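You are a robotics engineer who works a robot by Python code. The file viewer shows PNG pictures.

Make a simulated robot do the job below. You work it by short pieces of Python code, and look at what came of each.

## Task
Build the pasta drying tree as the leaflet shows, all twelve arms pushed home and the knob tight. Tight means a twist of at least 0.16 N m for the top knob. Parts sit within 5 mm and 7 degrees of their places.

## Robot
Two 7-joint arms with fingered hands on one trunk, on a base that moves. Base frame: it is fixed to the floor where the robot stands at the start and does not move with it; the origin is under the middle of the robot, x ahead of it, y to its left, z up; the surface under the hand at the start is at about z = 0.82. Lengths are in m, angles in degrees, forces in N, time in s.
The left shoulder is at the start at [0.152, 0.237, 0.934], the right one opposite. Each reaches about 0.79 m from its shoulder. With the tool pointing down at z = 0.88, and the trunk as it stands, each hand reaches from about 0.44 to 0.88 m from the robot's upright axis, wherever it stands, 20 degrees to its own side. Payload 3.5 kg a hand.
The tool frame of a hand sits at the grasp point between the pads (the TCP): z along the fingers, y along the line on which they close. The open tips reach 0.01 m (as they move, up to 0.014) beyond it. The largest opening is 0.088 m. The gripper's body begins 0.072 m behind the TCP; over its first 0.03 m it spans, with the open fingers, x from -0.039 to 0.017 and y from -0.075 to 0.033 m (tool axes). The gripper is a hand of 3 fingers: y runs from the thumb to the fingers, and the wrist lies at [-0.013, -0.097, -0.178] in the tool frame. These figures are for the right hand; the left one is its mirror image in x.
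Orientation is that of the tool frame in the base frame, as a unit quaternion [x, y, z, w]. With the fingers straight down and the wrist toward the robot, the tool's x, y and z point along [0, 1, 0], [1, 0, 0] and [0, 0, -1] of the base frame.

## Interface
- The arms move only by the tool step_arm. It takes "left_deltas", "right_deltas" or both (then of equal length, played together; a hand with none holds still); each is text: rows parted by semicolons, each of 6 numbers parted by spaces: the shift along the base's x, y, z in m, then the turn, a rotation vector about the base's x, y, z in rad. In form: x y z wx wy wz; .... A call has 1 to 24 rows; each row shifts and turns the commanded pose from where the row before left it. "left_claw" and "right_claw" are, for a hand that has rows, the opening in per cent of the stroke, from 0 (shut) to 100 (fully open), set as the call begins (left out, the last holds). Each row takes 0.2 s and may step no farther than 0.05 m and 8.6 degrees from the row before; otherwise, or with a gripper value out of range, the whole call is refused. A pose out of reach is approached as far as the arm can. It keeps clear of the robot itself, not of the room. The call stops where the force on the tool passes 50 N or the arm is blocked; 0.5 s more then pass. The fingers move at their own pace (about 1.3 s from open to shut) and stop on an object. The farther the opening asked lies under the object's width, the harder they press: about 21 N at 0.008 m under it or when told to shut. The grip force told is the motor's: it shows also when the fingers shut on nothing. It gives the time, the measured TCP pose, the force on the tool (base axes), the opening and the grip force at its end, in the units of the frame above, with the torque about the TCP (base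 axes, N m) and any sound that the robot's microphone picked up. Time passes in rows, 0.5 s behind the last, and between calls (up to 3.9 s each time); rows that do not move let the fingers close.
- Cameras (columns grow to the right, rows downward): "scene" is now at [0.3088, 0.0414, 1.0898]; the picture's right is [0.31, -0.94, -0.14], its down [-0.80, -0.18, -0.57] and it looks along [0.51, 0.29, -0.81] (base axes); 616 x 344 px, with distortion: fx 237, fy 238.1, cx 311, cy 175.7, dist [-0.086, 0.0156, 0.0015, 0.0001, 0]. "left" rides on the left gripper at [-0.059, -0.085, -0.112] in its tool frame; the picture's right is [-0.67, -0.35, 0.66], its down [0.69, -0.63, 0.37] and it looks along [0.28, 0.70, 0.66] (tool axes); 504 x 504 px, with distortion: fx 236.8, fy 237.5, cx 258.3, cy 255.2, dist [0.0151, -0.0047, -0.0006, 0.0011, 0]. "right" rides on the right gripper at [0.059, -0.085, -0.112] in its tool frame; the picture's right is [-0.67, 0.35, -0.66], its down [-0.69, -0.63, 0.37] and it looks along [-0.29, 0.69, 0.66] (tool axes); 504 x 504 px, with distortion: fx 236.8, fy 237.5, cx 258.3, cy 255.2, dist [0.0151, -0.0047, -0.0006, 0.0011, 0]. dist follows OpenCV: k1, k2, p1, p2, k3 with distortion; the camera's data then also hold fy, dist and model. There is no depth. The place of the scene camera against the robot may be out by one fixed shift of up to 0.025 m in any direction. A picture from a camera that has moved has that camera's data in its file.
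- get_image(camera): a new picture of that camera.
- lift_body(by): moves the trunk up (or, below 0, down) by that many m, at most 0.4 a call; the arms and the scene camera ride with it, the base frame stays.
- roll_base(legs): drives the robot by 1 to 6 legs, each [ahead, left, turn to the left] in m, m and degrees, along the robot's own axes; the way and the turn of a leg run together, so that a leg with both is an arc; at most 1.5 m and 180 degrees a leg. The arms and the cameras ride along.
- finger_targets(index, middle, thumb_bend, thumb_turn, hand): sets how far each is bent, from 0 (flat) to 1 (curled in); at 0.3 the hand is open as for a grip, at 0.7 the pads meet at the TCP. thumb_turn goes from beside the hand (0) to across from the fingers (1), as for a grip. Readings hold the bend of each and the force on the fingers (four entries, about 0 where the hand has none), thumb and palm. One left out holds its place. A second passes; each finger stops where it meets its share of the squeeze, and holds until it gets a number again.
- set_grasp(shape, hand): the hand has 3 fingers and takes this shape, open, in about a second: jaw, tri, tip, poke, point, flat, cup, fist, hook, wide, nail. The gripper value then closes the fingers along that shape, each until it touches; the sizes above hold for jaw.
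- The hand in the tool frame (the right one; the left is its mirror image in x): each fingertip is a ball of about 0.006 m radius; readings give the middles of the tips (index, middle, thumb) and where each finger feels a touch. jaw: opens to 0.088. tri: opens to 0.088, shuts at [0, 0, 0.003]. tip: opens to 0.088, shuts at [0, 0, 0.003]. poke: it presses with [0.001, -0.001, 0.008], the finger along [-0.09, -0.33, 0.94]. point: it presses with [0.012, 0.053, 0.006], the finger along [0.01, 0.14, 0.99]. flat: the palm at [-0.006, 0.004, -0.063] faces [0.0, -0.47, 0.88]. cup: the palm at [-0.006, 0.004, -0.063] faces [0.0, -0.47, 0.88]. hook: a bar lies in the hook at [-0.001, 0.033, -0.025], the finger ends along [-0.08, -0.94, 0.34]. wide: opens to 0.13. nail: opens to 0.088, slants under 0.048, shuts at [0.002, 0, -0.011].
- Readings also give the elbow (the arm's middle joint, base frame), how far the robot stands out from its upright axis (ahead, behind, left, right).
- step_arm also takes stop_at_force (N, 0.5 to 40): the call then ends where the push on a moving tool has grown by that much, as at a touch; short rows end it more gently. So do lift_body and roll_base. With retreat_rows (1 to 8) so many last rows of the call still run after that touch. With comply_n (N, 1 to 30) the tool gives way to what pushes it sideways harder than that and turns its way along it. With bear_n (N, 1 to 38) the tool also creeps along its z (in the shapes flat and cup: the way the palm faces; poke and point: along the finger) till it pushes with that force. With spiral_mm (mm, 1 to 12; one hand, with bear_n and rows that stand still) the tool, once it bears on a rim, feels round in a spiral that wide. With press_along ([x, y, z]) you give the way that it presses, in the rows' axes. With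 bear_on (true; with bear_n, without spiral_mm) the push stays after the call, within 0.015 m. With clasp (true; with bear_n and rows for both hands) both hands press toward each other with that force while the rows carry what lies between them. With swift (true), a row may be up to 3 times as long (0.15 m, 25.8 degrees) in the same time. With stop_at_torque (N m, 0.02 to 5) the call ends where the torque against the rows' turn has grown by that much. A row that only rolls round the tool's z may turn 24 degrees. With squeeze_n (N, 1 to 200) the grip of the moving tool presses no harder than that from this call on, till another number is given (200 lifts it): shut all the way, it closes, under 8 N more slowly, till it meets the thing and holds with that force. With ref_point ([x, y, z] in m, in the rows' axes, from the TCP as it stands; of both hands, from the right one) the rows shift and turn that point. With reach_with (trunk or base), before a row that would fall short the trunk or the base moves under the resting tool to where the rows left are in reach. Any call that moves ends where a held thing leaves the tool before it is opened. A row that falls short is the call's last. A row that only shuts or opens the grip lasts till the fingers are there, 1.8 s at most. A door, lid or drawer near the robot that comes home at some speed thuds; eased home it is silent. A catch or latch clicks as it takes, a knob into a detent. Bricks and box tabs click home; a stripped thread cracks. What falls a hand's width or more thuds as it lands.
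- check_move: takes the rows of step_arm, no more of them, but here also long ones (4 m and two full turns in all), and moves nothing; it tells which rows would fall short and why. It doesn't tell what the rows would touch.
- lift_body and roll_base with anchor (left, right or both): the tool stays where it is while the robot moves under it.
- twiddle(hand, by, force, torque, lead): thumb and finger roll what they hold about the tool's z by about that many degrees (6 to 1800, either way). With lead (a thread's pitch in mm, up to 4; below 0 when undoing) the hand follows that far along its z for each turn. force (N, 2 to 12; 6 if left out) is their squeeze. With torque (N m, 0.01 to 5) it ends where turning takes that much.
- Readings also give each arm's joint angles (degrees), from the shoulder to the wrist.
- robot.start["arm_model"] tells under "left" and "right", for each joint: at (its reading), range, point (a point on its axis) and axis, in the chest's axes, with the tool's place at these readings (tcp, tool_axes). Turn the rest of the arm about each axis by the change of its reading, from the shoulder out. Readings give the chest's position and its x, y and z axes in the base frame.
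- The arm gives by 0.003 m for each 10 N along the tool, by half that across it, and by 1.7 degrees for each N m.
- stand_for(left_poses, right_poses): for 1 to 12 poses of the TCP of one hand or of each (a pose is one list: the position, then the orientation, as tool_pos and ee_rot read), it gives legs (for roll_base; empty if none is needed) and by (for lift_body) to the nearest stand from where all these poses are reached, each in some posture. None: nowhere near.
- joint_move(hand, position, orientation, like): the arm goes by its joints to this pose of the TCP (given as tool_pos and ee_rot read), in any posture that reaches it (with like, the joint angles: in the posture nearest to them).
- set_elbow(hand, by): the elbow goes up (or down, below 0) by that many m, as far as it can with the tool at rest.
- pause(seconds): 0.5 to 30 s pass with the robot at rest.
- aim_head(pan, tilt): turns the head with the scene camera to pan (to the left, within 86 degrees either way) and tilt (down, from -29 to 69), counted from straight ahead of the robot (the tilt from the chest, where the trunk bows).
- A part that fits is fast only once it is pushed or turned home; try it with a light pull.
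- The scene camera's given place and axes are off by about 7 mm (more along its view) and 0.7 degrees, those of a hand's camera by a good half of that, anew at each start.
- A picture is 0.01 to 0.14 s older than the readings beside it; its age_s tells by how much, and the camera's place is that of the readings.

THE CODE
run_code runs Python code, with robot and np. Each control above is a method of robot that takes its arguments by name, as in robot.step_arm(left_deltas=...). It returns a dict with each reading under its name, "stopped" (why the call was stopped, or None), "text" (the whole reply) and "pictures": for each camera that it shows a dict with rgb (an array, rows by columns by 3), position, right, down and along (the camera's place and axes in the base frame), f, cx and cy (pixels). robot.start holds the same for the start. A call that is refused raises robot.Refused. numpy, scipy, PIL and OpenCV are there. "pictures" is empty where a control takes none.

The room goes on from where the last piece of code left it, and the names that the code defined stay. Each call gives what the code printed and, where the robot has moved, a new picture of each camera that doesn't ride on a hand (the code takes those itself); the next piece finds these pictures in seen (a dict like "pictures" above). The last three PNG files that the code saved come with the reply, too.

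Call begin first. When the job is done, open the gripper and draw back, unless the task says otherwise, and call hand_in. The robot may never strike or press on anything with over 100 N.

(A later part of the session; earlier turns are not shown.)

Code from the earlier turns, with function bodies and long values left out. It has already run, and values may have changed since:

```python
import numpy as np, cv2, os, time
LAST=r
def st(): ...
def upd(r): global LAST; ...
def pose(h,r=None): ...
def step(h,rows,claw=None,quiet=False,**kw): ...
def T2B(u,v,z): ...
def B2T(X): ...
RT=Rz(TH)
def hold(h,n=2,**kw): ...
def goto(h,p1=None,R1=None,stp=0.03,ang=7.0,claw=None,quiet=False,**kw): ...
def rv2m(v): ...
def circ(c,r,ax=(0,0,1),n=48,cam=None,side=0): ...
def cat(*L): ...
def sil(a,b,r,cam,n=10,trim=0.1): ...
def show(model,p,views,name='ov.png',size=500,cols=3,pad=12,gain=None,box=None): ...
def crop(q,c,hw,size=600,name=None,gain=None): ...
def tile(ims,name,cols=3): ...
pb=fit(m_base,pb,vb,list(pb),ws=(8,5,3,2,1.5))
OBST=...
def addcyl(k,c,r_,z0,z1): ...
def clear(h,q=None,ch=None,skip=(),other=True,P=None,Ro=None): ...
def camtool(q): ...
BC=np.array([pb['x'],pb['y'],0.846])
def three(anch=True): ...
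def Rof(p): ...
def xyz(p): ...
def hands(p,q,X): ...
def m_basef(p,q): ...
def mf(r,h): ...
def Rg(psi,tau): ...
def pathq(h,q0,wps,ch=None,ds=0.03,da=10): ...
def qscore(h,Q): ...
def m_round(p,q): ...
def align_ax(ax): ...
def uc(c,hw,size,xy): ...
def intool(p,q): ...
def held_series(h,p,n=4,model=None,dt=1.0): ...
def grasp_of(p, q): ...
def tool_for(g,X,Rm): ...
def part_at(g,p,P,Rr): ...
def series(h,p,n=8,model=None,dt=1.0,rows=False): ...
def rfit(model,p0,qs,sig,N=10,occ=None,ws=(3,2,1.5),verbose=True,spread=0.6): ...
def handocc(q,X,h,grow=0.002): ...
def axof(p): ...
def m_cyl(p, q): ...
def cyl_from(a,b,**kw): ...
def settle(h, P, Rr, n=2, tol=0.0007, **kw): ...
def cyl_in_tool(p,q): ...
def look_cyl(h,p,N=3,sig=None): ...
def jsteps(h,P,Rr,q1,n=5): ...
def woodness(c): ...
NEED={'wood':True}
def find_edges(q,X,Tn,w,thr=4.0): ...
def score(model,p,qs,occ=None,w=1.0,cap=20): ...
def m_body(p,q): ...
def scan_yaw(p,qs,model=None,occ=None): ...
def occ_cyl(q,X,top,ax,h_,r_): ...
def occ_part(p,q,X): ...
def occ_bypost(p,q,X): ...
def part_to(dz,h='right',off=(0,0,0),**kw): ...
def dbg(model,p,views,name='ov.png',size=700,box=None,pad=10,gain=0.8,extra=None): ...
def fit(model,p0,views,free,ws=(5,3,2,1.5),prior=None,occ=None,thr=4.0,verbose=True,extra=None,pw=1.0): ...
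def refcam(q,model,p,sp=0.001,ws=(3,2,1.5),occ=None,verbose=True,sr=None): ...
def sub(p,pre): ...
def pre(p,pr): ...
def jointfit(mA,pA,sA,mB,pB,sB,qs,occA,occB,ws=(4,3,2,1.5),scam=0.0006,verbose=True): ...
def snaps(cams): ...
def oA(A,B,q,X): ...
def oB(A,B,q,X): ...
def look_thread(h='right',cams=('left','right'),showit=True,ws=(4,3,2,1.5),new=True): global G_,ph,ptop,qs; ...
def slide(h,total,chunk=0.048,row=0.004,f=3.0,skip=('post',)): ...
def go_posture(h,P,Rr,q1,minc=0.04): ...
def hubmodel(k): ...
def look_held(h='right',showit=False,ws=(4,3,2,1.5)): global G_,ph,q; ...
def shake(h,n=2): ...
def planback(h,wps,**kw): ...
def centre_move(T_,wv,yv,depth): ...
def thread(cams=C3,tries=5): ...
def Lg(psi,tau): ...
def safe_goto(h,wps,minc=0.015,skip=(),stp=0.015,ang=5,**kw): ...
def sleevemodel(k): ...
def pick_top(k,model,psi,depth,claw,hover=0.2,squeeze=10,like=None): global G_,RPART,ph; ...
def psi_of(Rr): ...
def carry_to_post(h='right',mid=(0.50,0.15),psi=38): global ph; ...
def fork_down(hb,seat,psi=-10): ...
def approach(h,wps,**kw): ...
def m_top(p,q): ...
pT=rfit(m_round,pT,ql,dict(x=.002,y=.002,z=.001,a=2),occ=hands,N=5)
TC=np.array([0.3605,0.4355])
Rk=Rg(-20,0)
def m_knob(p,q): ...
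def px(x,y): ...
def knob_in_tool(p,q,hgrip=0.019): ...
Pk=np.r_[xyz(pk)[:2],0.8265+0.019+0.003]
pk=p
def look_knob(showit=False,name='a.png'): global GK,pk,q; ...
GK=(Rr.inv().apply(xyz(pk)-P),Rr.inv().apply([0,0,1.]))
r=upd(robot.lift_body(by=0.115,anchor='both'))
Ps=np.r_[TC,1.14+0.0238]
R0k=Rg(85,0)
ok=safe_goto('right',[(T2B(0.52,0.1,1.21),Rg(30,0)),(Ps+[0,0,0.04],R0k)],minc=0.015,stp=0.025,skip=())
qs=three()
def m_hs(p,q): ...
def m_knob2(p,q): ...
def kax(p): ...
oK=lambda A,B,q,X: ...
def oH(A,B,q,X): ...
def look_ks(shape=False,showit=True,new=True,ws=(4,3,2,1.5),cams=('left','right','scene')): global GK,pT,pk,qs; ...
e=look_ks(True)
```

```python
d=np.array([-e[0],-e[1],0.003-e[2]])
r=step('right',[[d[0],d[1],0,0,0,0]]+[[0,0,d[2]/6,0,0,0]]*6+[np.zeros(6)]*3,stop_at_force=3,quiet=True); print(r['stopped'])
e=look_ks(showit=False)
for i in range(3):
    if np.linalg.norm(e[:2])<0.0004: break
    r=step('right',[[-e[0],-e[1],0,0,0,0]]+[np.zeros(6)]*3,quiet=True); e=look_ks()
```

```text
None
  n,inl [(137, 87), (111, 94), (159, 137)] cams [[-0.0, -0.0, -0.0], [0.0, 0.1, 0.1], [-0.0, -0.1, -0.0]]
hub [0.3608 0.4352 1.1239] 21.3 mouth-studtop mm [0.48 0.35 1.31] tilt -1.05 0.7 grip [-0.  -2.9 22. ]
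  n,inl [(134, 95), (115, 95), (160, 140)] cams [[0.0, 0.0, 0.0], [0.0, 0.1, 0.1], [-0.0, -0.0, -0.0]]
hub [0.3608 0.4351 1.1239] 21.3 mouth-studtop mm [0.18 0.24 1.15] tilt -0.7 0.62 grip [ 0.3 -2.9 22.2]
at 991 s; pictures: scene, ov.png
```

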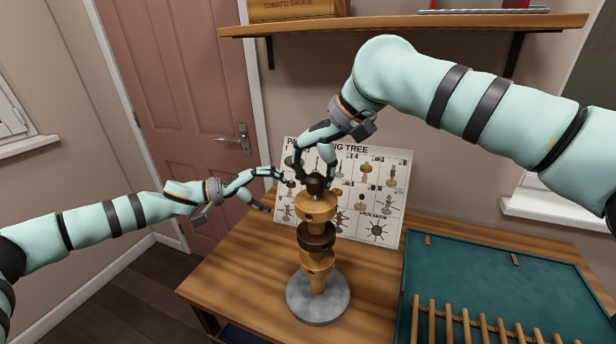

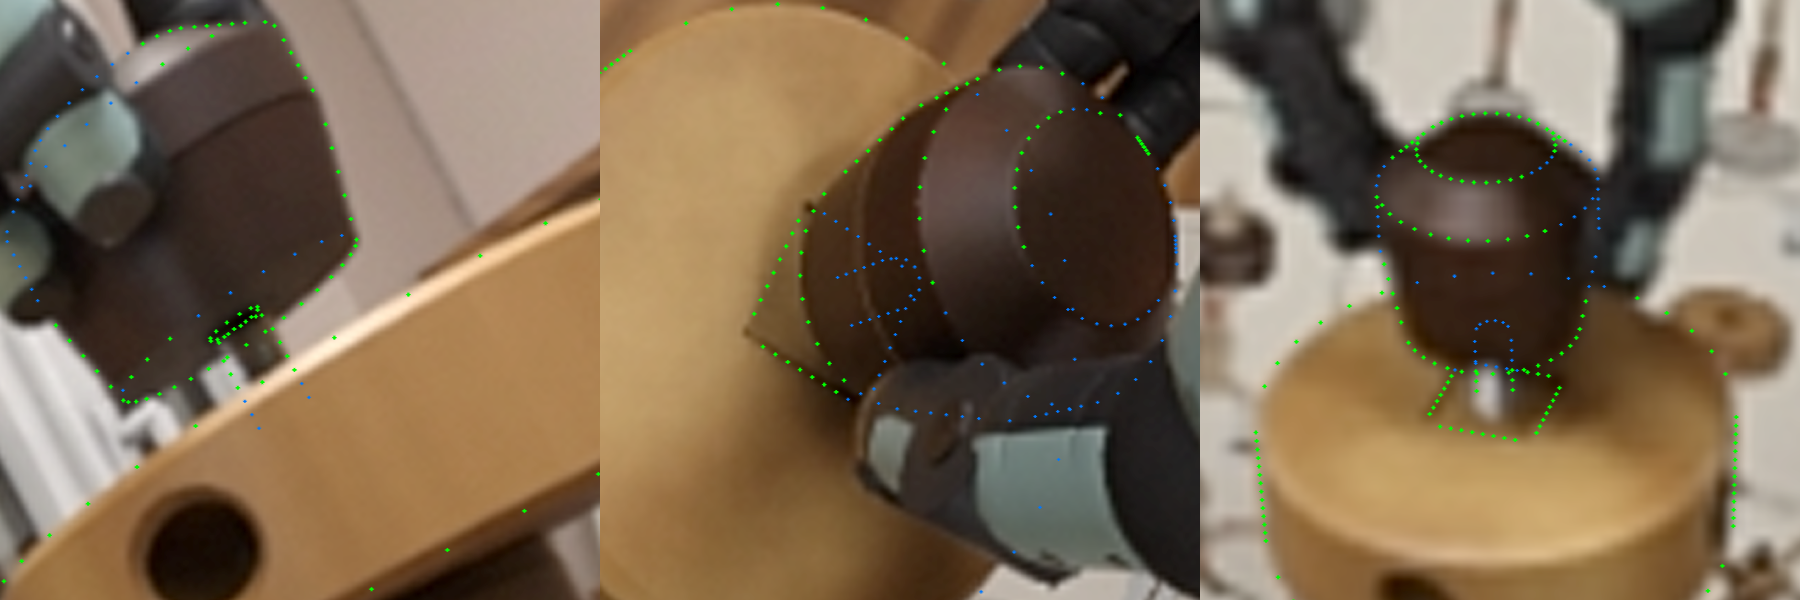

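```python
z0=pose('right')[0][2]
r=step('right',[[0,0,-0.001,0,0,0]]*14+[np.zeros(6)]*2,stop_at_force=2.5); print('dz',pose('right')[0][2]-z0)
r=hold('right',3); print(mf(r,'right'),r['right_wrist_torque']); e=look_ks()
```

```text
right pos [0.3616 0.4378 1.1498] F [-0.4, -0.5, 0.6] T [0.0, 0.01, 0.0] open 0.0263 gf 9.7 J [108.6, 16.7, -66.3, 60.2, 131.0, -77.6, 2.5] stop stopped in row 14 (right hand): the force on the tool changed by as much as was asked; the commanded pose now lies on the row's line, as far along as the tool got
   >> right_touch: [[0.0061, 0.0152, 0.0028], [-0.0052, 0.0137, 0.0029], [-0.0005, -0.0205, 0.0029]] | right joints allow a turn about the tool's z of: [80.0, -30.0] | stopped in row 14 (right hand): the force on the tool changed by as much as was asked; the commanded pose now lies on the row's line, as far along as the tool got
dz -0.012600000000000167
[ 0.03 -0.11 -0.21] [-0.02, 0.03, 0.0]
  n,inl [(82, 57), (96, 89), (133, 118)] cams [[0.1, 0.1, -0.1], [-0.1, -0.1, 0.0], [-0.1, 0.0, -0.0]]
hub [0.3619 0.4353 1.1241] 21.3 mouth-studtop mm [ -0.43  -0.27 -10.27] tilt -0.3 0.54 grip [ 0.3 -2.9 22.3]
at 995 s; pictures: scene, ov.png
```

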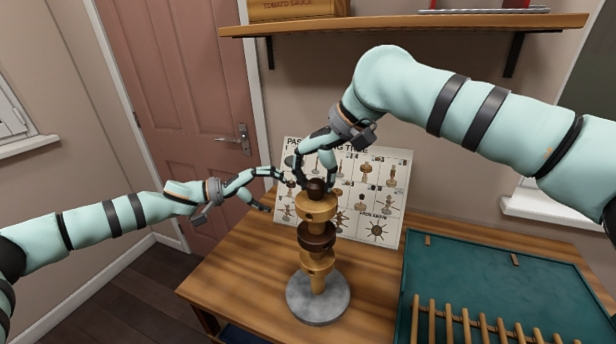

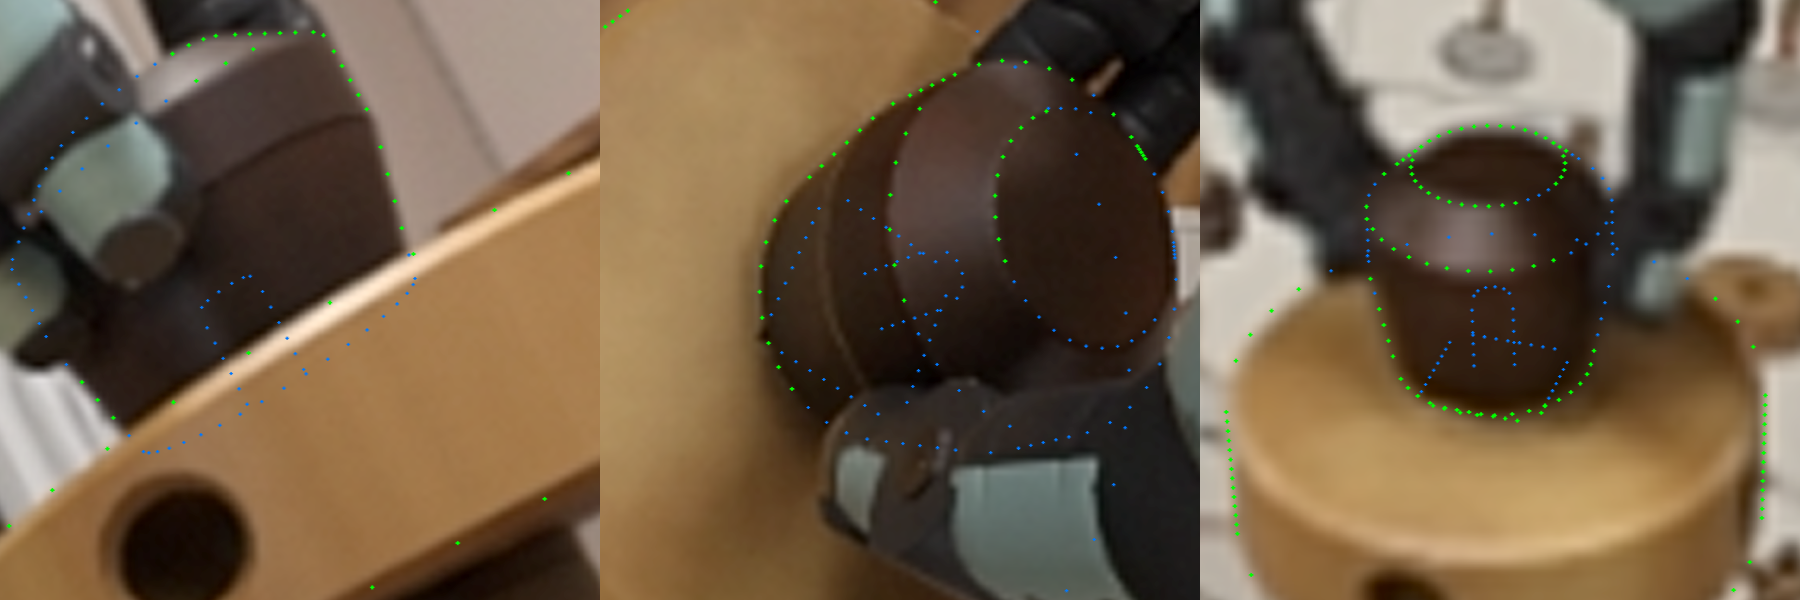

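```python
def turn(deg,per=8,bear=3,tq=0.1,quiet=False,**kw):
    P,Rr=pose('right'); off=Rr.apply([GK[0][0],GK[0][1],0]); n=int(np.ceil(abs(deg)/per))
    k=dict(ref_point=[float(x) for x in off],**kw)
    if bear: k['bear_n']=bear
    if tq: k['stop_at_torque']=tq
    r=step('right',[[0,0,0,0,0,np.radians(deg)/n]]*n+[np.zeros(6)]*2,quiet=True,**k)
    P1,R1=pose('right'); dd=np.degrees((R1*Rr.inv()).as_rotvec()[2])
    if not quiet: print('turned',round(dd,1),'z',round(P1[2],4),'F',mf(r,'right'),'T',r['right_wrist_torque'],'open',r['right_opening'],r['stopped'],[l for l in r['text'].split('\n') if 'sound' in l or 'heard' in l or 'click' in l or 'crack' in l])
    return r
r=step('right',[np.zeros(6)]*6,bear_n=3)
r=turn(-90); print(r['text'][-700:]); e=look_ks(cams=('left','right','scene'))
```

```text
right pos [0.3622 0.4395 1.1505] F [1.1, 0.1, 1.8] T [0.06, 0.01, -0.01] open 0.0263 gf 9.9 J [108.6, 16.6, -66.3, 59.8, 130.9, -77.6, 2.3] stop None
   >> left_mean force: [-0.07, -0.02, 0.14] | right_mean force: [-0.07, -0.01, 2.4] | right_touch: [[0.0063, 0.0154, 0.0026], [-0.0044, 0.0144, 0.0032], [0.0006, -0.0194, 0.0036]] | right joints allow a turn about the tool's z of: [80.0, -30.0]
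turned -89.9 z 1.1509 F [-0.07  0.7   2.36] T [-0.02, 0.03, 0.04] open 0.0269 None []
ger forces: [5.8, 5.0, 0.0, 0.1, 10.6, 0.1]
right_fingertips: [[0.0073, 0.0181, 0.0032], [-0.0072, 0.0181, 0.0031], [0.0001, -0.0232, 0.0022]]
right_touch: [[0.0063, 0.0156, 0.0034], [-0.0062, 0.014, 0.0028], [0.0002, -0.0199, 0.0028]]
right_joint angles: [136.0, 9.2, -100.0, 65.7, 124.3, -85.6, 112.7]
right_elbow: [0.2598, 0.1124, 1.3735]
right joints allow a turn about the tool's z of: [0.0, -120.0]
trunk travel left (down, up): [-0.262, 0.192]
robot x, y, heading: [-0.0416, 0.122, 18.8]
stands out: [0.574, 0.264, 0.589, 0.305]
chest position: [-0.0406, 0.1232, 1.1862]
chest axes: [[0.9433, 0.3162, -0.1011], [-0.3181, 0.9481, -0.0024], [0.0951, 0.0344, 0.9949]]
head pan, tilt: [22.0, 25.0]
  n,inl [(95, 65), (89, 72), (103, 88)] cams [[-0.3, -0.2, -0.0], [0.4, 0.2, 0.1], [-0.2, -0.0, -0.2]]
hub [0.3625 0.4352 1.1242] 21.3 mouth-studtop mm [ -0.26   0.27 -10.9 ] tilt 0.79 0.69 grip [-0.3 -2.8 22.1]
at 999 s; pictures: scene, ov.png
```

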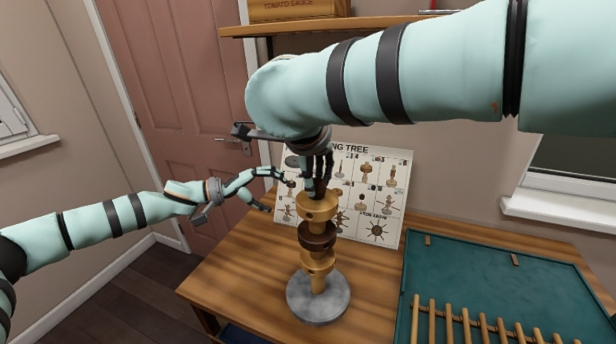

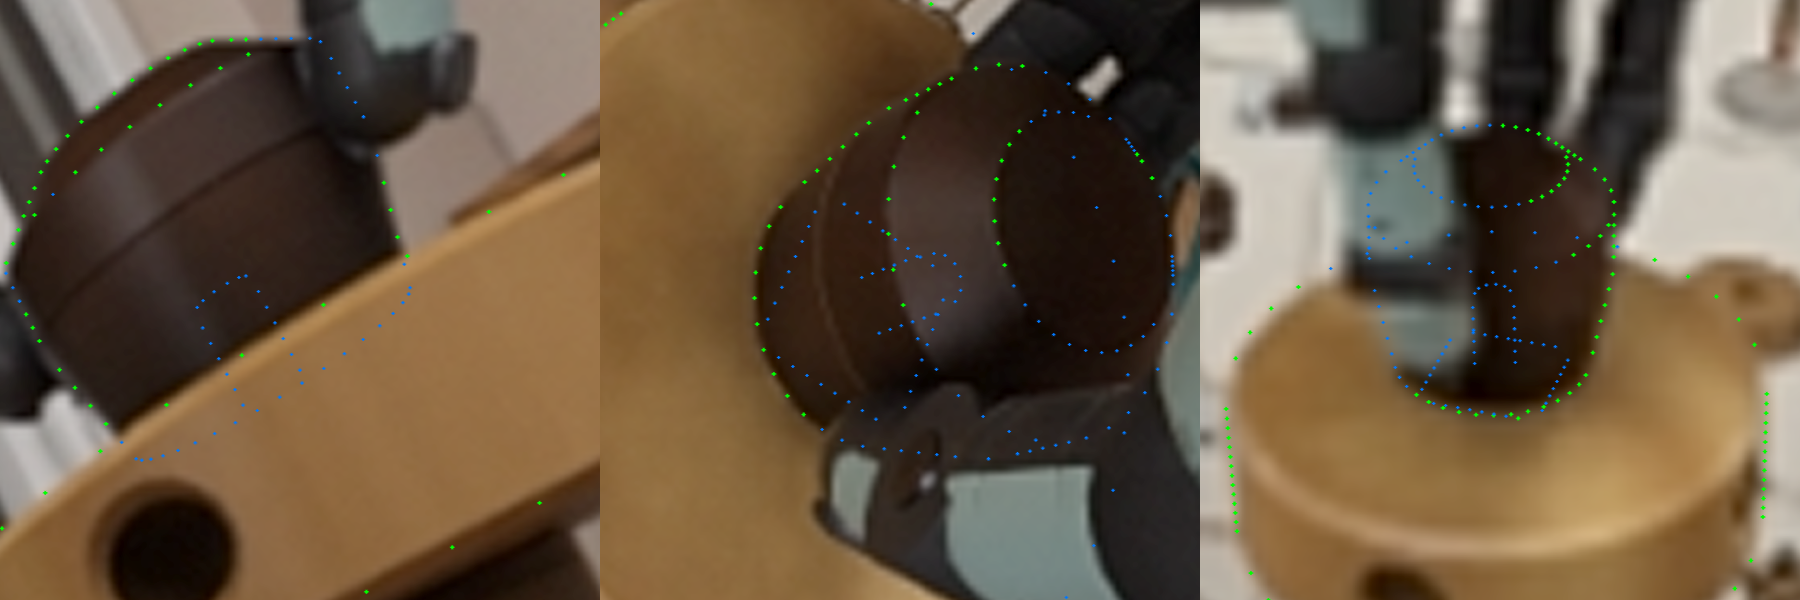

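```python
TOT=90
def regrip(psi=88,sq=10,hk=0.0228):
    global GK
    kc=xyz(pk).copy(); P,Rr=pose('right'); Pc,Rc=camtool([q for q in qs if q['cam']=='right'][0]); off=P-Pc
    step('right',[np.zeros(6)]*3,claw=58,quiet=True)
    R1=Rg(psi,0); P1=kc+[0,0,hk]-R1.apply([0,-0.0022,0])+off*0.5
    r=goto('right',P1,R1,ang=8,quiet=True)
    if r['bad']: return False
    r=step('right',[np.zeros(6)]*7,claw=0,squeeze_n=sq,quiet=True)
    GK=(np.array([0,-0.0028,hk]),np.array([0,0,-1.])); F=mf(r,'right')
    if np.linalg.norm(F)>3: print('grip force',F)
    return True
for i in range(4):
    if not regrip(): break
    R_=pose('right')[1]; r=turn(-92); TOT+=-np.degrees((pose('right')[1]*R_.inv()).as_rotvec()[2]); e=look_ks(showit=(i==3)); print('total',round(TOT),'gap',round((pk['z']-pT['z'])*1000,2))
    if r['stopped']: break
```

```text
turned -92.2 z 1.1497 F [0.01 0.08 3.13] T [-0.02, 0.05, 0.03] open 0.029 None []
  n,inl [(92, 63), (86, 61), (100, 87)] cams [[-0.3, -0.3, -0.1], [0.3, 0.3, 0.1], [-0.2, -0.0, -0.2]]
hub [0.3634 0.4349 1.1243] 21.3 mouth-studtop mm [ -0.11   0.08 -11.19] tilt 0.58 0.98 grip [ 0.3 -2.  22.1]
total 182 gap 3.07
turned -89.0 z 1.1429 F [ 0.2 -0.1 -0.1] T [0.0, 0.02, 0.02] open 0.0188 stopped in row 13 (right hand): the held thing left the tool; the commanded pose is now the measured one []
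  n,inl [(46, 24), (20, 11), (87, 48)] cams [[-0.1, -0.1, -0.0], [-0.0, 0.0, -0.0], [-0.0, -0.0, -0.1]]
hub [0.3637 0.4364 1.1242] 21.3 mouth-studtop mm [  1.61  -3.15 -18.79] tilt 0.2 0.09 grip [-0.8 -3.4 22.5]
total 271 gap -4.53
at 1020 s; pictures: scene
```

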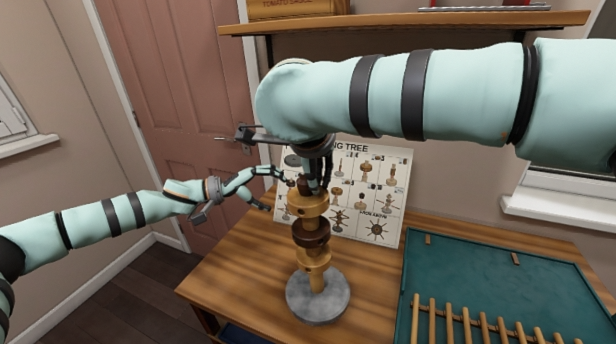

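```python
print(LAST['right_fingertips'],LAST.get('right_touch'),LAST['right_finger forces'],LAST['right_wrist_force'],LAST['right_opening'])
qs=snaps(('left','right','scene'))
tile([crop(q,np.r_[TC,1.13],hw,600,gain=0.7) for q,hw in zip(qs,(110,90,50))]+[crop(qs[2],np.r_[TC,0.97],90,600,gain=0.8)]+[cv2.resize(qs[0]['rgb'],(600,600)),cv2.resize(qs[1]['rgb'],(600,600))],'a.png')
```

```text
[[0.007, 0.0121, 0.0015], [-0.0084, 0.0104, 0.0021], [0.0001, -0.0115, 0.0009]] [[0.0103, 0.0084, 0.0022], None, [0.0059, -0.0109, -0.0012]] [0.3, 0.1, 0.0, 0.0, 0.4, 0.1] [0.2, -0.1, -0.1] 0.0188
at 1020 s; pictures: a.png
```

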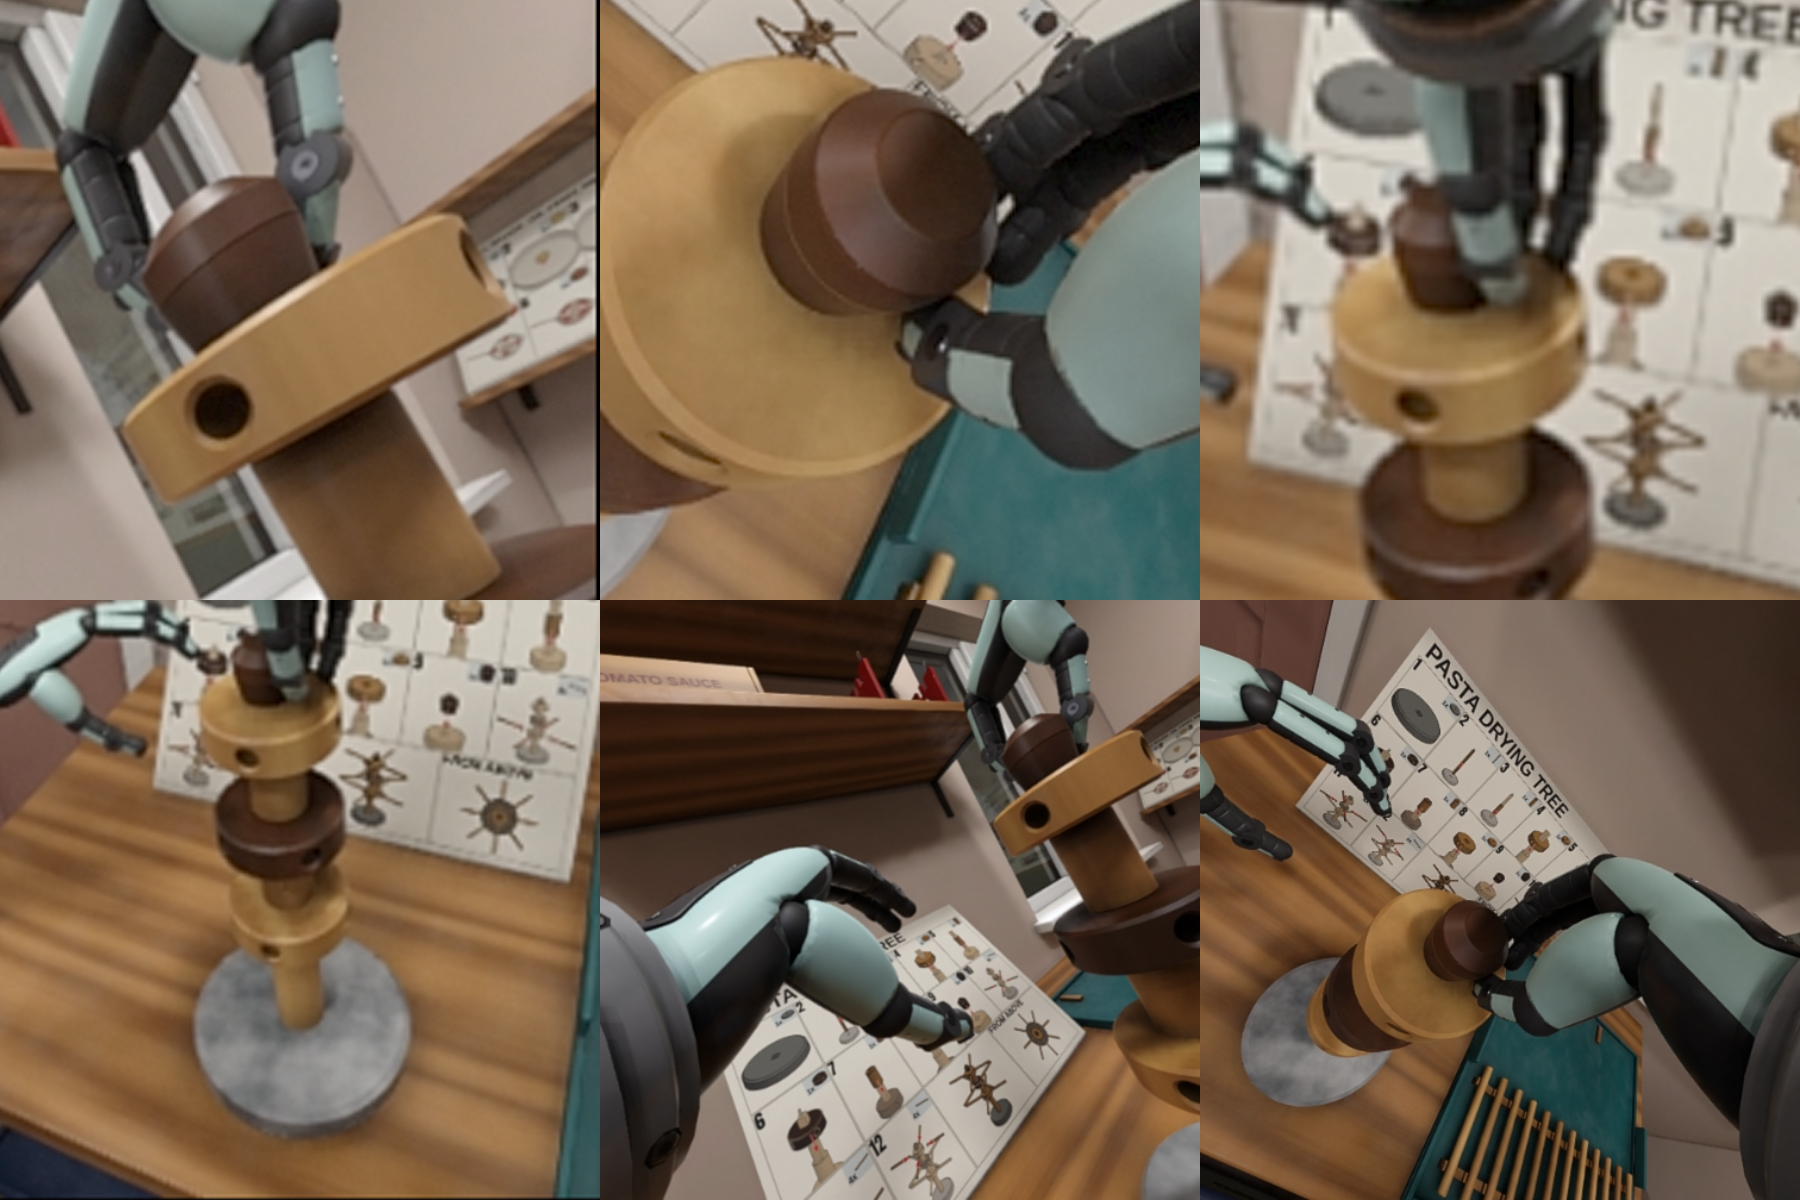

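```python
print({k:round(float(v),4) for k,v in pb.items() if k[0]!='_' and np.isscalar(v)})
NEED['wood']=True
best=None
for dv in (0.008,0.012,0.016):
  for du in (-0.004,0,0.004):
    x=np.r_[TC,0]+RT.apply([du,dv,0]); p=dict(pT,x=x[0],y=x[1],z=1.124,rx=-dv/0.29*57*0.95,ry=0)
    sig=dict(x=.004,y=.004,z=.002,rx=2,ry=2)
    p=fit(m_round,p,qs,list(sig),ws=(5,4,3,2,1.5),prior={k:(p[k],s) for k,s in sig.items()},occ=hands,verbose=False); s=sum(b for a,b in p['_q'])
    if best is None or s>best[0]: best=(s,p)
p=best[1]; print(p['_q'],xyz(p).round(4),'dT',(RT.inv().apply(xyz(p)-np.r_[TC,1.124])*1000).round(1),round(p['rx'],2),round(p['ry'],2))
show(m_round,p,qs,'a.png')
NEED['wood']=False
show(m_basef,pb,qs[1:],'b.png',cols=2,size=700)
```

```text
{'x': 0.3599, 'y': 0.4376, 'z': 0.846, 's': 0.0184, 'a': 22.577, 'r1': 0.075, 'r': 0.0794, 'h': 0.0264}
[(56, 43), (56, 27), (69, 49)] [0.3593 0.452  1.1238] dT [ 4.2 16.  -0.2] -1.92 0.74
at 1020 s; pictures: a.png, b.png
```

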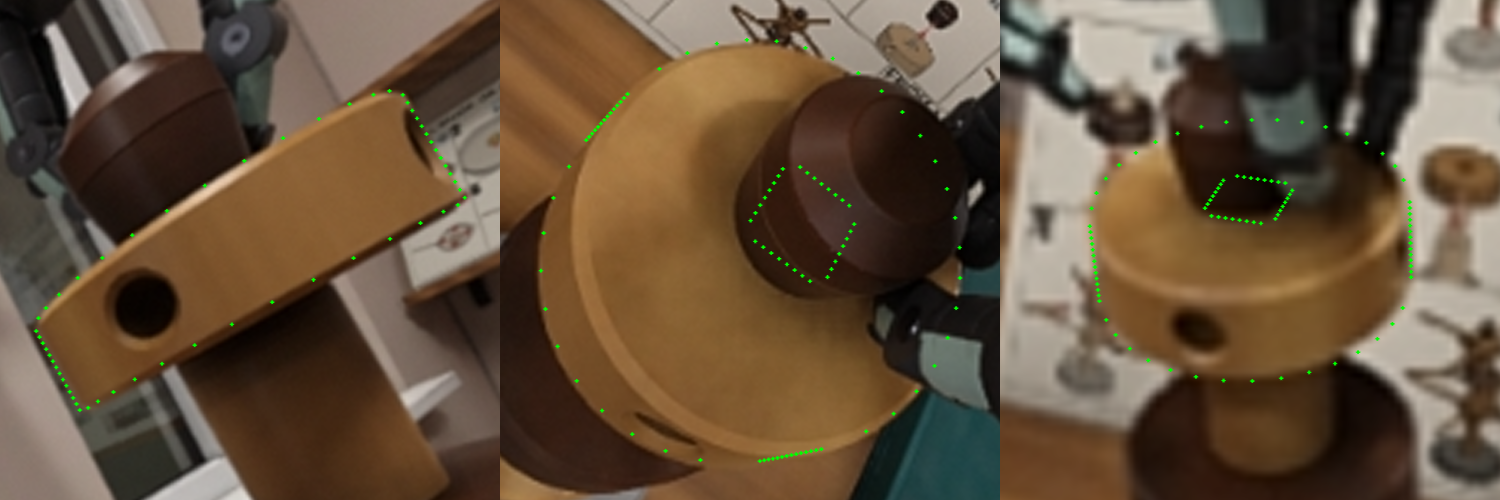

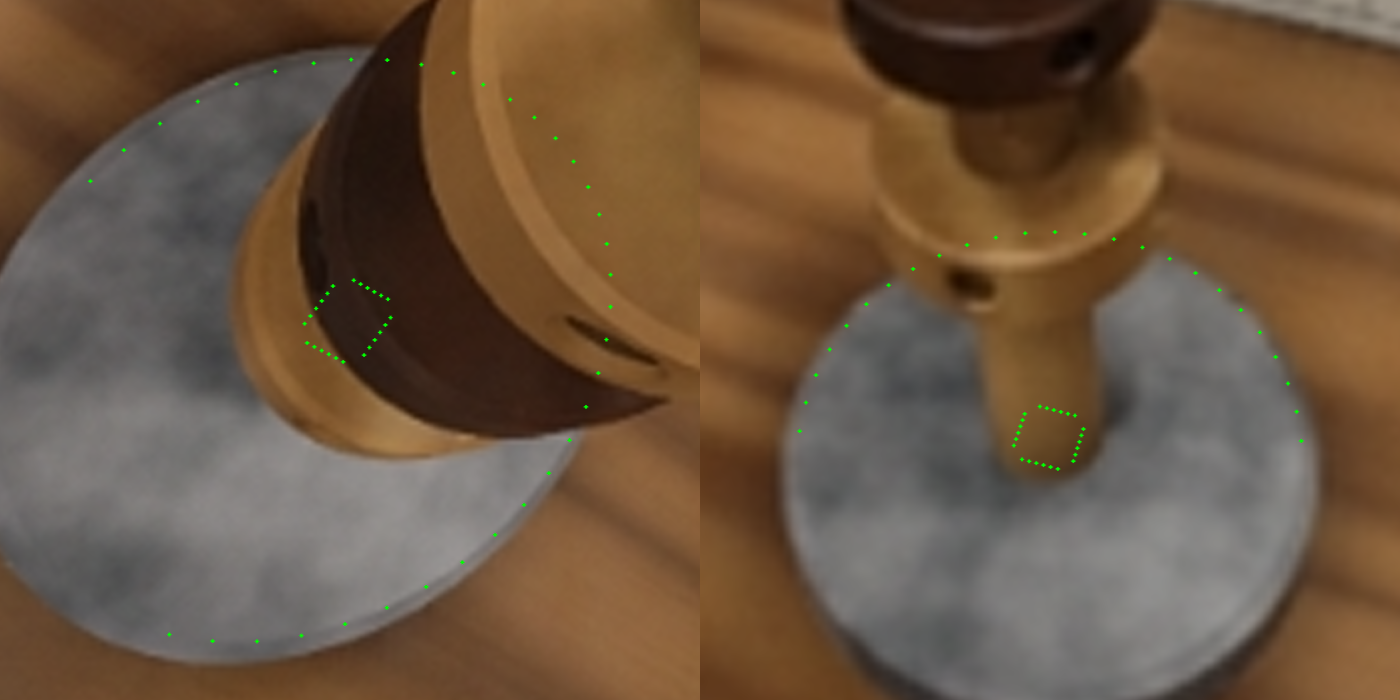

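```python
for c_ in (27,32,38,46,58):
    r=step('right',[np.zeros(6)]*2,claw=c_,quiet=True); print(c_,r['right_opening'],r['right_finger forces'],mf(r,'right'))
r=step('right',[[0,0,0.005,0,0,0]]*2+[np.zeros(6)]*3,quiet=True)
def look_top(showit=True,cams=('left','right','scene'),ws=(5,4,3,2,1.5),new=True,starts=((0,0),)):
    # knob and top hub, the knob not in the hand
    global pk,pT,qs
    if new: qs=snaps(cams)
    best=None
    for du,dv in starts:
        d=RT.apply([du,dv,0]); B=dict(pT); B['x']+=d[0]; B['y']+=d[1]; A=dict(pk,x=B['x'],y=B['y'],rx=B['rx'],ry=B['ry'],z=min(max(pk['z'],1.124),1.128))
        o=jointfit(m_knob2,A,dict(x=.002,y=.002,z=.002,rx=1,ry=1),m_round,B,dict(x=.003,y=.003,z=(1.124,.0005),rx=(0,1.5),ry=(0,1.5)),qs,oK,oH,ws=ws,verbose=False)
        s=sum(b for a,b in o[2]['_q'])
        if best is None or s>best[0]: best=(s,o)
    pk,pT,pj,mm=best[1]
    print(pj['_q'],'hub dT',(RT.inv().apply(xyz(pT)-np.r_[BC[:2],1.124])*1000).round(1),'tilt',round(pT['rx'],1),round(pT['ry'],1),'knob-hub',((xyz(pk)-xyz(pT))*1000).round(2),'ktilt',round(pk['rx'],1),round(pk['ry'],1))
    if showit: dbg(mm,pj,qs,size=600,box=[xyz(pT)+[0.04,0,0],xyz(pT)-[0.04,0,0],xyz(pT)+[0,0.04,0],xyz(pT)-[0,0.04,0],xyz(pk)+[0,0,0.04]])
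pT.update(x=0.3610,y=0.4355); pk['z']=1.127
look_top(starts=[(0,0),(0,0.005),(0.002,0.01),(0.004,0.016),(0,-0.005)])
```

```text
27 0.024 [0.0, 0.0, 0.1, 0.1, 0.1, 0.1] [ 0.48 -0.42 -0.08]
32 0.0284 [0.0, 0.1, 0.0, 0.1, 0.2, 0.1] [ 0.14 -0.04  0.01]
38 0.0339 [0.1, 0.1, 0.0, 0.0, 0.1, 0.1] [-0.1  -0.44  0.05]
46 0.0399 [0.0, 0.0, 0.1, 0.0, 0.1, 0.1] [-0.05  0.01  0.06]
58 0.0495 [0.0, 0.0, 0.1, 0.0, 0.0, 0.0] [ 0.08 -0.37 -0.04]
[(105, 80), (101, 82), (100, 80)] hub dT [ 0.9 -1.3 -0.2] tilt 0.3 0.8 knob-hub [-0.54  0.53  3.56] ktilt -0.0 0.5
at 1026 s; pictures: scene, ov.png
```

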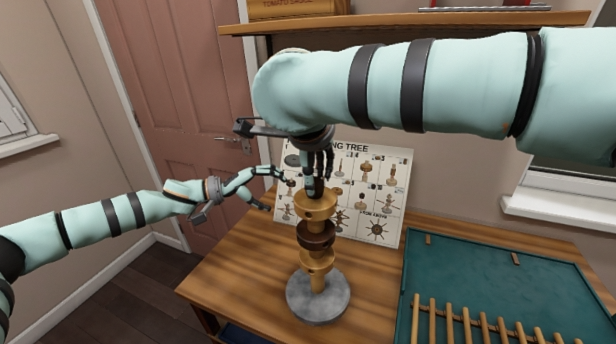

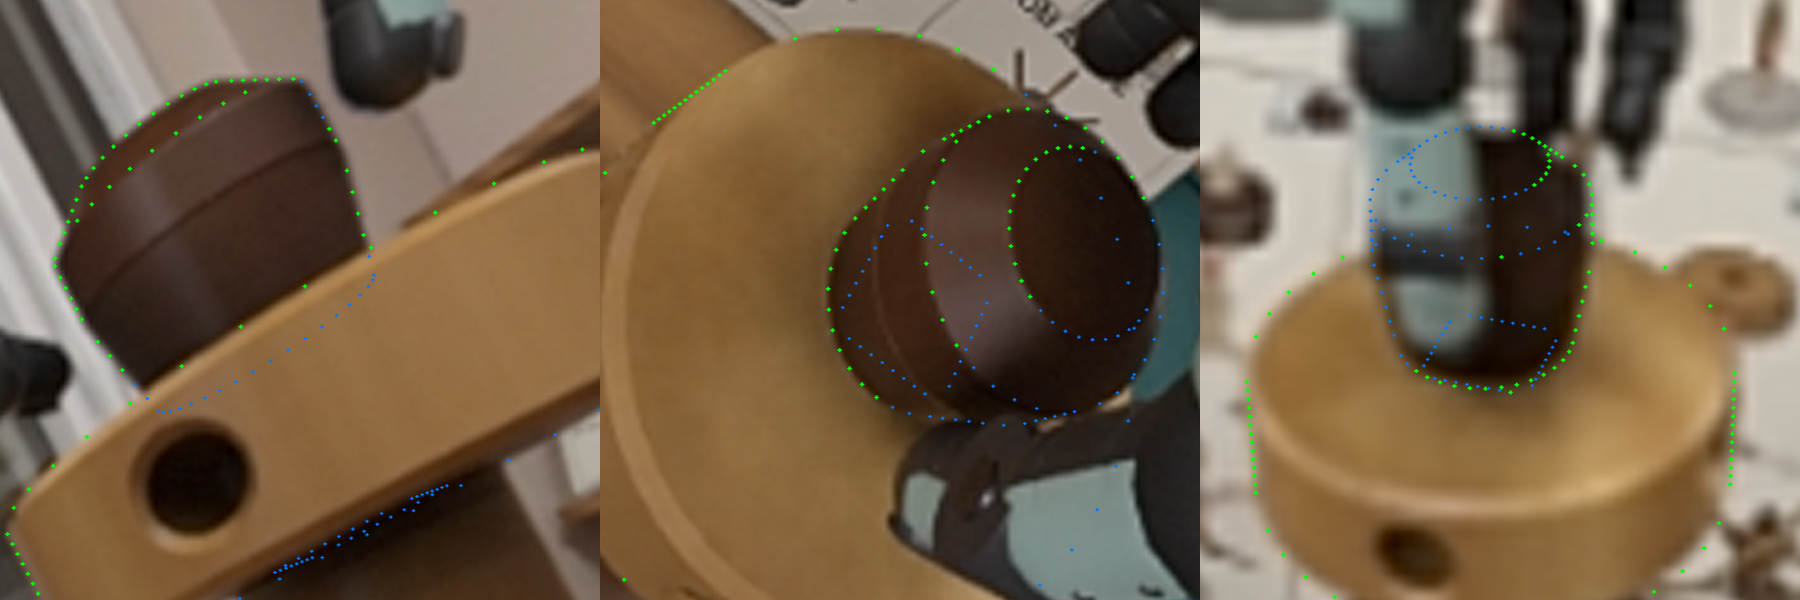

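```python
addcyl('knobtop',TC,0.018,1.124,1.16)
print(LAST['left_joint angles'],B2T(pose('left')[0]),np.round(RT.inv().apply(pose('left')[1].as_matrix().T),2))
Hc=np.r_[xyz(pT)[:2],1.111]
for psi in (-45,-30,-20,25,35,45):
  for tau in (90,):
    Rl=Lg(psi,tau); z=Rl.apply([0,0,1]); print(psi,tau,end=' ')
    Q=pathq('left',LAST['left_joint angles'],[pose('left'),(Hc-z*0.11,Rl),(Hc-z*0.003,Rl)])
    print(None if Q is None else (round(qscore('left',Q)),Q[-1].round().astype(int).tolist(),min(clear('left',qq,skip=('h3','knobtop','stack','post')) for qq in Q)))
```

```text
[33.8, 83.5, -37.8, 96.2, 1.6, 37.3, 78.4] [0.5316 0.4186 1.0722] [[ 0.73  0.61 -0.31]
 [ 0.58 -0.32  0.75]
 [ 0.36 -0.73 -0.58]]
-45 90 None
-30 90 (28, [65, 74, -70, 89, -8, 65, 144], (0.019, 'other'))
-20 90 (28, [59, 79, -66, 99, 2, 49, 144], (0.022, 'other'))
25 90 (7, [12, 38, -3, 132, 46, -43, 113], (0.026, 'other'))
35 90 (2, [12, 23, -1, 137, 34, -56, 116], (0.024, 'other'))
45 90 None
at 1026 s; pictures: none, as the robot has not moved
```

```python
P,Rr=pose('right'); goto('right',P+[0,0,0.06],Rr,stp=0.015,quiet=True,stop_at_force=5)
Rl=Lg(-25,90); zl=Rl.apply([0,0,1])
ok=safe_goto('left',[(Hc-zl*0.11,Rl)],minc=0.02,stp=0.02); print(ok)
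upd(robot.set_grasp(shape='wide',hand='left')); r=step('left',[np.zeros(6)]*3,claw=90,quiet=True); print(r['left_fingertips'],r['left_opening'])
r=goto('left',Hc-zl*0.06,Rl,stp=0.015,stop_at_force=3,quiet=True); hold('left',3)
look_top()
def hub_in_tool(p,q,dz=0.013):
    P,Rr=camtool(q); c=Rr.inv().apply(xyz(p)-Rof(p)[:,2]*dz-P); print('hub centre in tool',(c*1000).round(1),'tips',np.round(np.array(LAST[q['cam']+'_fingertips'])*1000,1).tolist(),LAST[q['cam']+'_finger forces']); return c
c=hub_in_tool(pT,qs[0])
```

```text
path 32 (0.072, 'h3') [65, 73, -70, 67, -15, 84, 140]
True
[[-0.0049, 0.064, -0.0064], [0.01, 0.0654, -0.0061], [0.0005, -0.0652, -0.0073]] 0.1186
[(147, 109), (146, 132), (155, 127)] hub dT [ 0.5 -0.8  0.2] tilt -0.3 0.3 knob-hub [-0.37  0.38  3.49] ktilt -0.1 0.8
hub centre in tool [-3.1 -1.3 58.6] tips [[-4.9, 64.2, -7.1], [10.0, 65.4, -6.1], [0.4, -65.0, -7.1]] [0.0, 0.0, 0.1, 0.0, 0.0, 0.0]
at 1038 s; pictures: scene, ov.png
```

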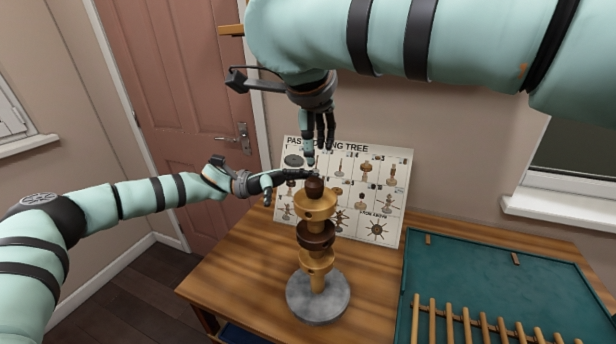

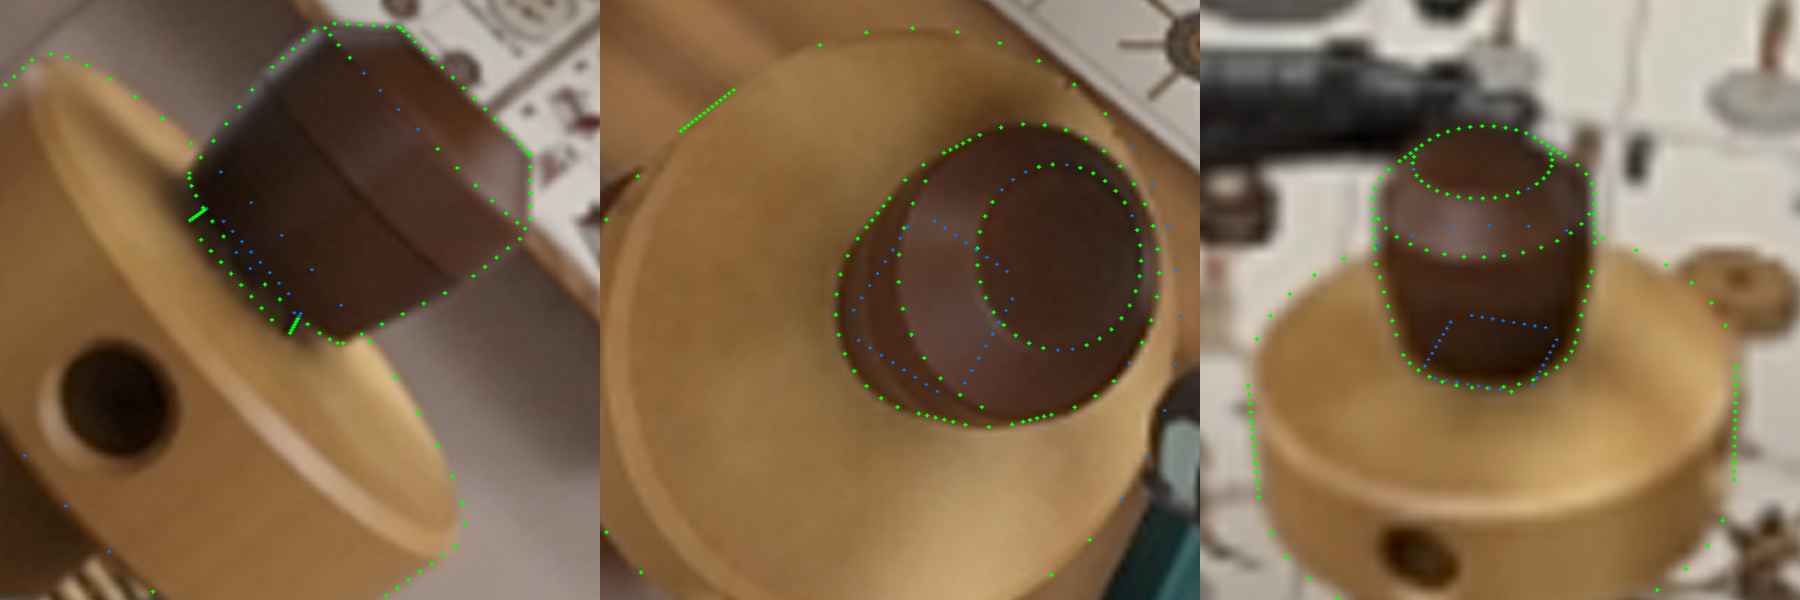

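```python
P,Rr=pose('left'); d=Rr.apply(c-np.array([0.002,0,-0.001]))
r=step('left',[[0,0,d[2],0,0,0]]+[[d[0]/8,d[1]/8,0,0,0,0]]*8+[np.zeros(6)]*3,stop_at_force=2.5,quiet=True); print(r['stopped'])
r=step('left',[np.zeros(6)]*4,claw=72,quiet=True)
look_top(showit=False); c=hub_in_tool(pT,qs[0])
P,Rr=pose('left'); d=Rr.apply(c-np.array([0.002,0,-0.001]))
if 0.001<np.linalg.norm(d)<0.006: r=step('left',[np.r_[d,0,0,0]]+[np.zeros(6)]*3,quiet=True)
r=step('left',[np.zeros(6)]*10,claw=0,squeeze_n=7)
r=step('left',[np.zeros(6)]*5,claw=0,squeeze_n=16)
look_top(); c=hub_in_tool(pT,qs[0])
```

```text
None
[(111, 83), (139, 123), (156, 123)] hub dT [ 0.1 -0.4 -0.1] tilt -1.0 -0.6 knob-hub [-0.06  0.02  4.04] ktilt -0.1 0.5
hub centre in tool [3.6 0.8 0.6] tips [[-5.2, 52.1, 0.1], [9.4, 53.2, 0.8], [-0.1, -52.4, 0.5]] [0.1, 0.0, 0.1, 0.1, 0.1, 0.1]
left pos [0.3596 0.4357 1.114 ] F [-0.3, 0.1, 0.3] T [0.01, -0.03, 0.01] open 0.076 gf 7.0 J [61.1, 77.3, -66.1, 96.0, -3.6, 55.1, 145.6] stop None
   >> left_mean force: [0.11, 0.13, 0.12] | left_touch: [[-0.0046, 0.0387, -0.0029], [0.0093, 0.0381, 0.0031], [-0.0005, -0.0385, -0.0143]] | right_mean force: [-0.04, -0.06, -0.16] | left joints allow a turn about the tool's z of: [110.0, -20.0]
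left pos [0.3596 0.4357 1.114 ] F [-1.0, 0.0, -0.3] T [0.0, -0.02, -0.03] open 0.0748 gf 16.0 J [61.1, 77.3, -66.1, 96.1, -3.6, 55.1, 145.6] stop None
   >> left_mean force: [-0.12, 0.3, 0.15] | left_touch: [[-0.0053, 0.0398, -0.0018], [0.0093, 0.0375, 0.0024], [-0.0011, -0.0378, -0.0137]] | right_mean force: [-0.01, 0.05, 0.21] | left joints allow a turn about the tool's z of: [110.0, -20.0]
[(107, 77), (136, 118), (146, 123)] hub dT [-1.4 -2.  -0.3] tilt -0.9 -0.5 knob-hub [ 0.06 -0.3   4.16] ktilt 0.4 0.3
hub centre in tool [ 2.3 -0.6  1. ] tips [[-5.2, 41.5, 3.0], [9.9, 42.6, 2.9], [0.1, -44.7, 3.3]] [11.2, 6.8, 0.0, 0.1, 18.1, 0.0]
at 1048 s; pictures: scene, ov.png
```

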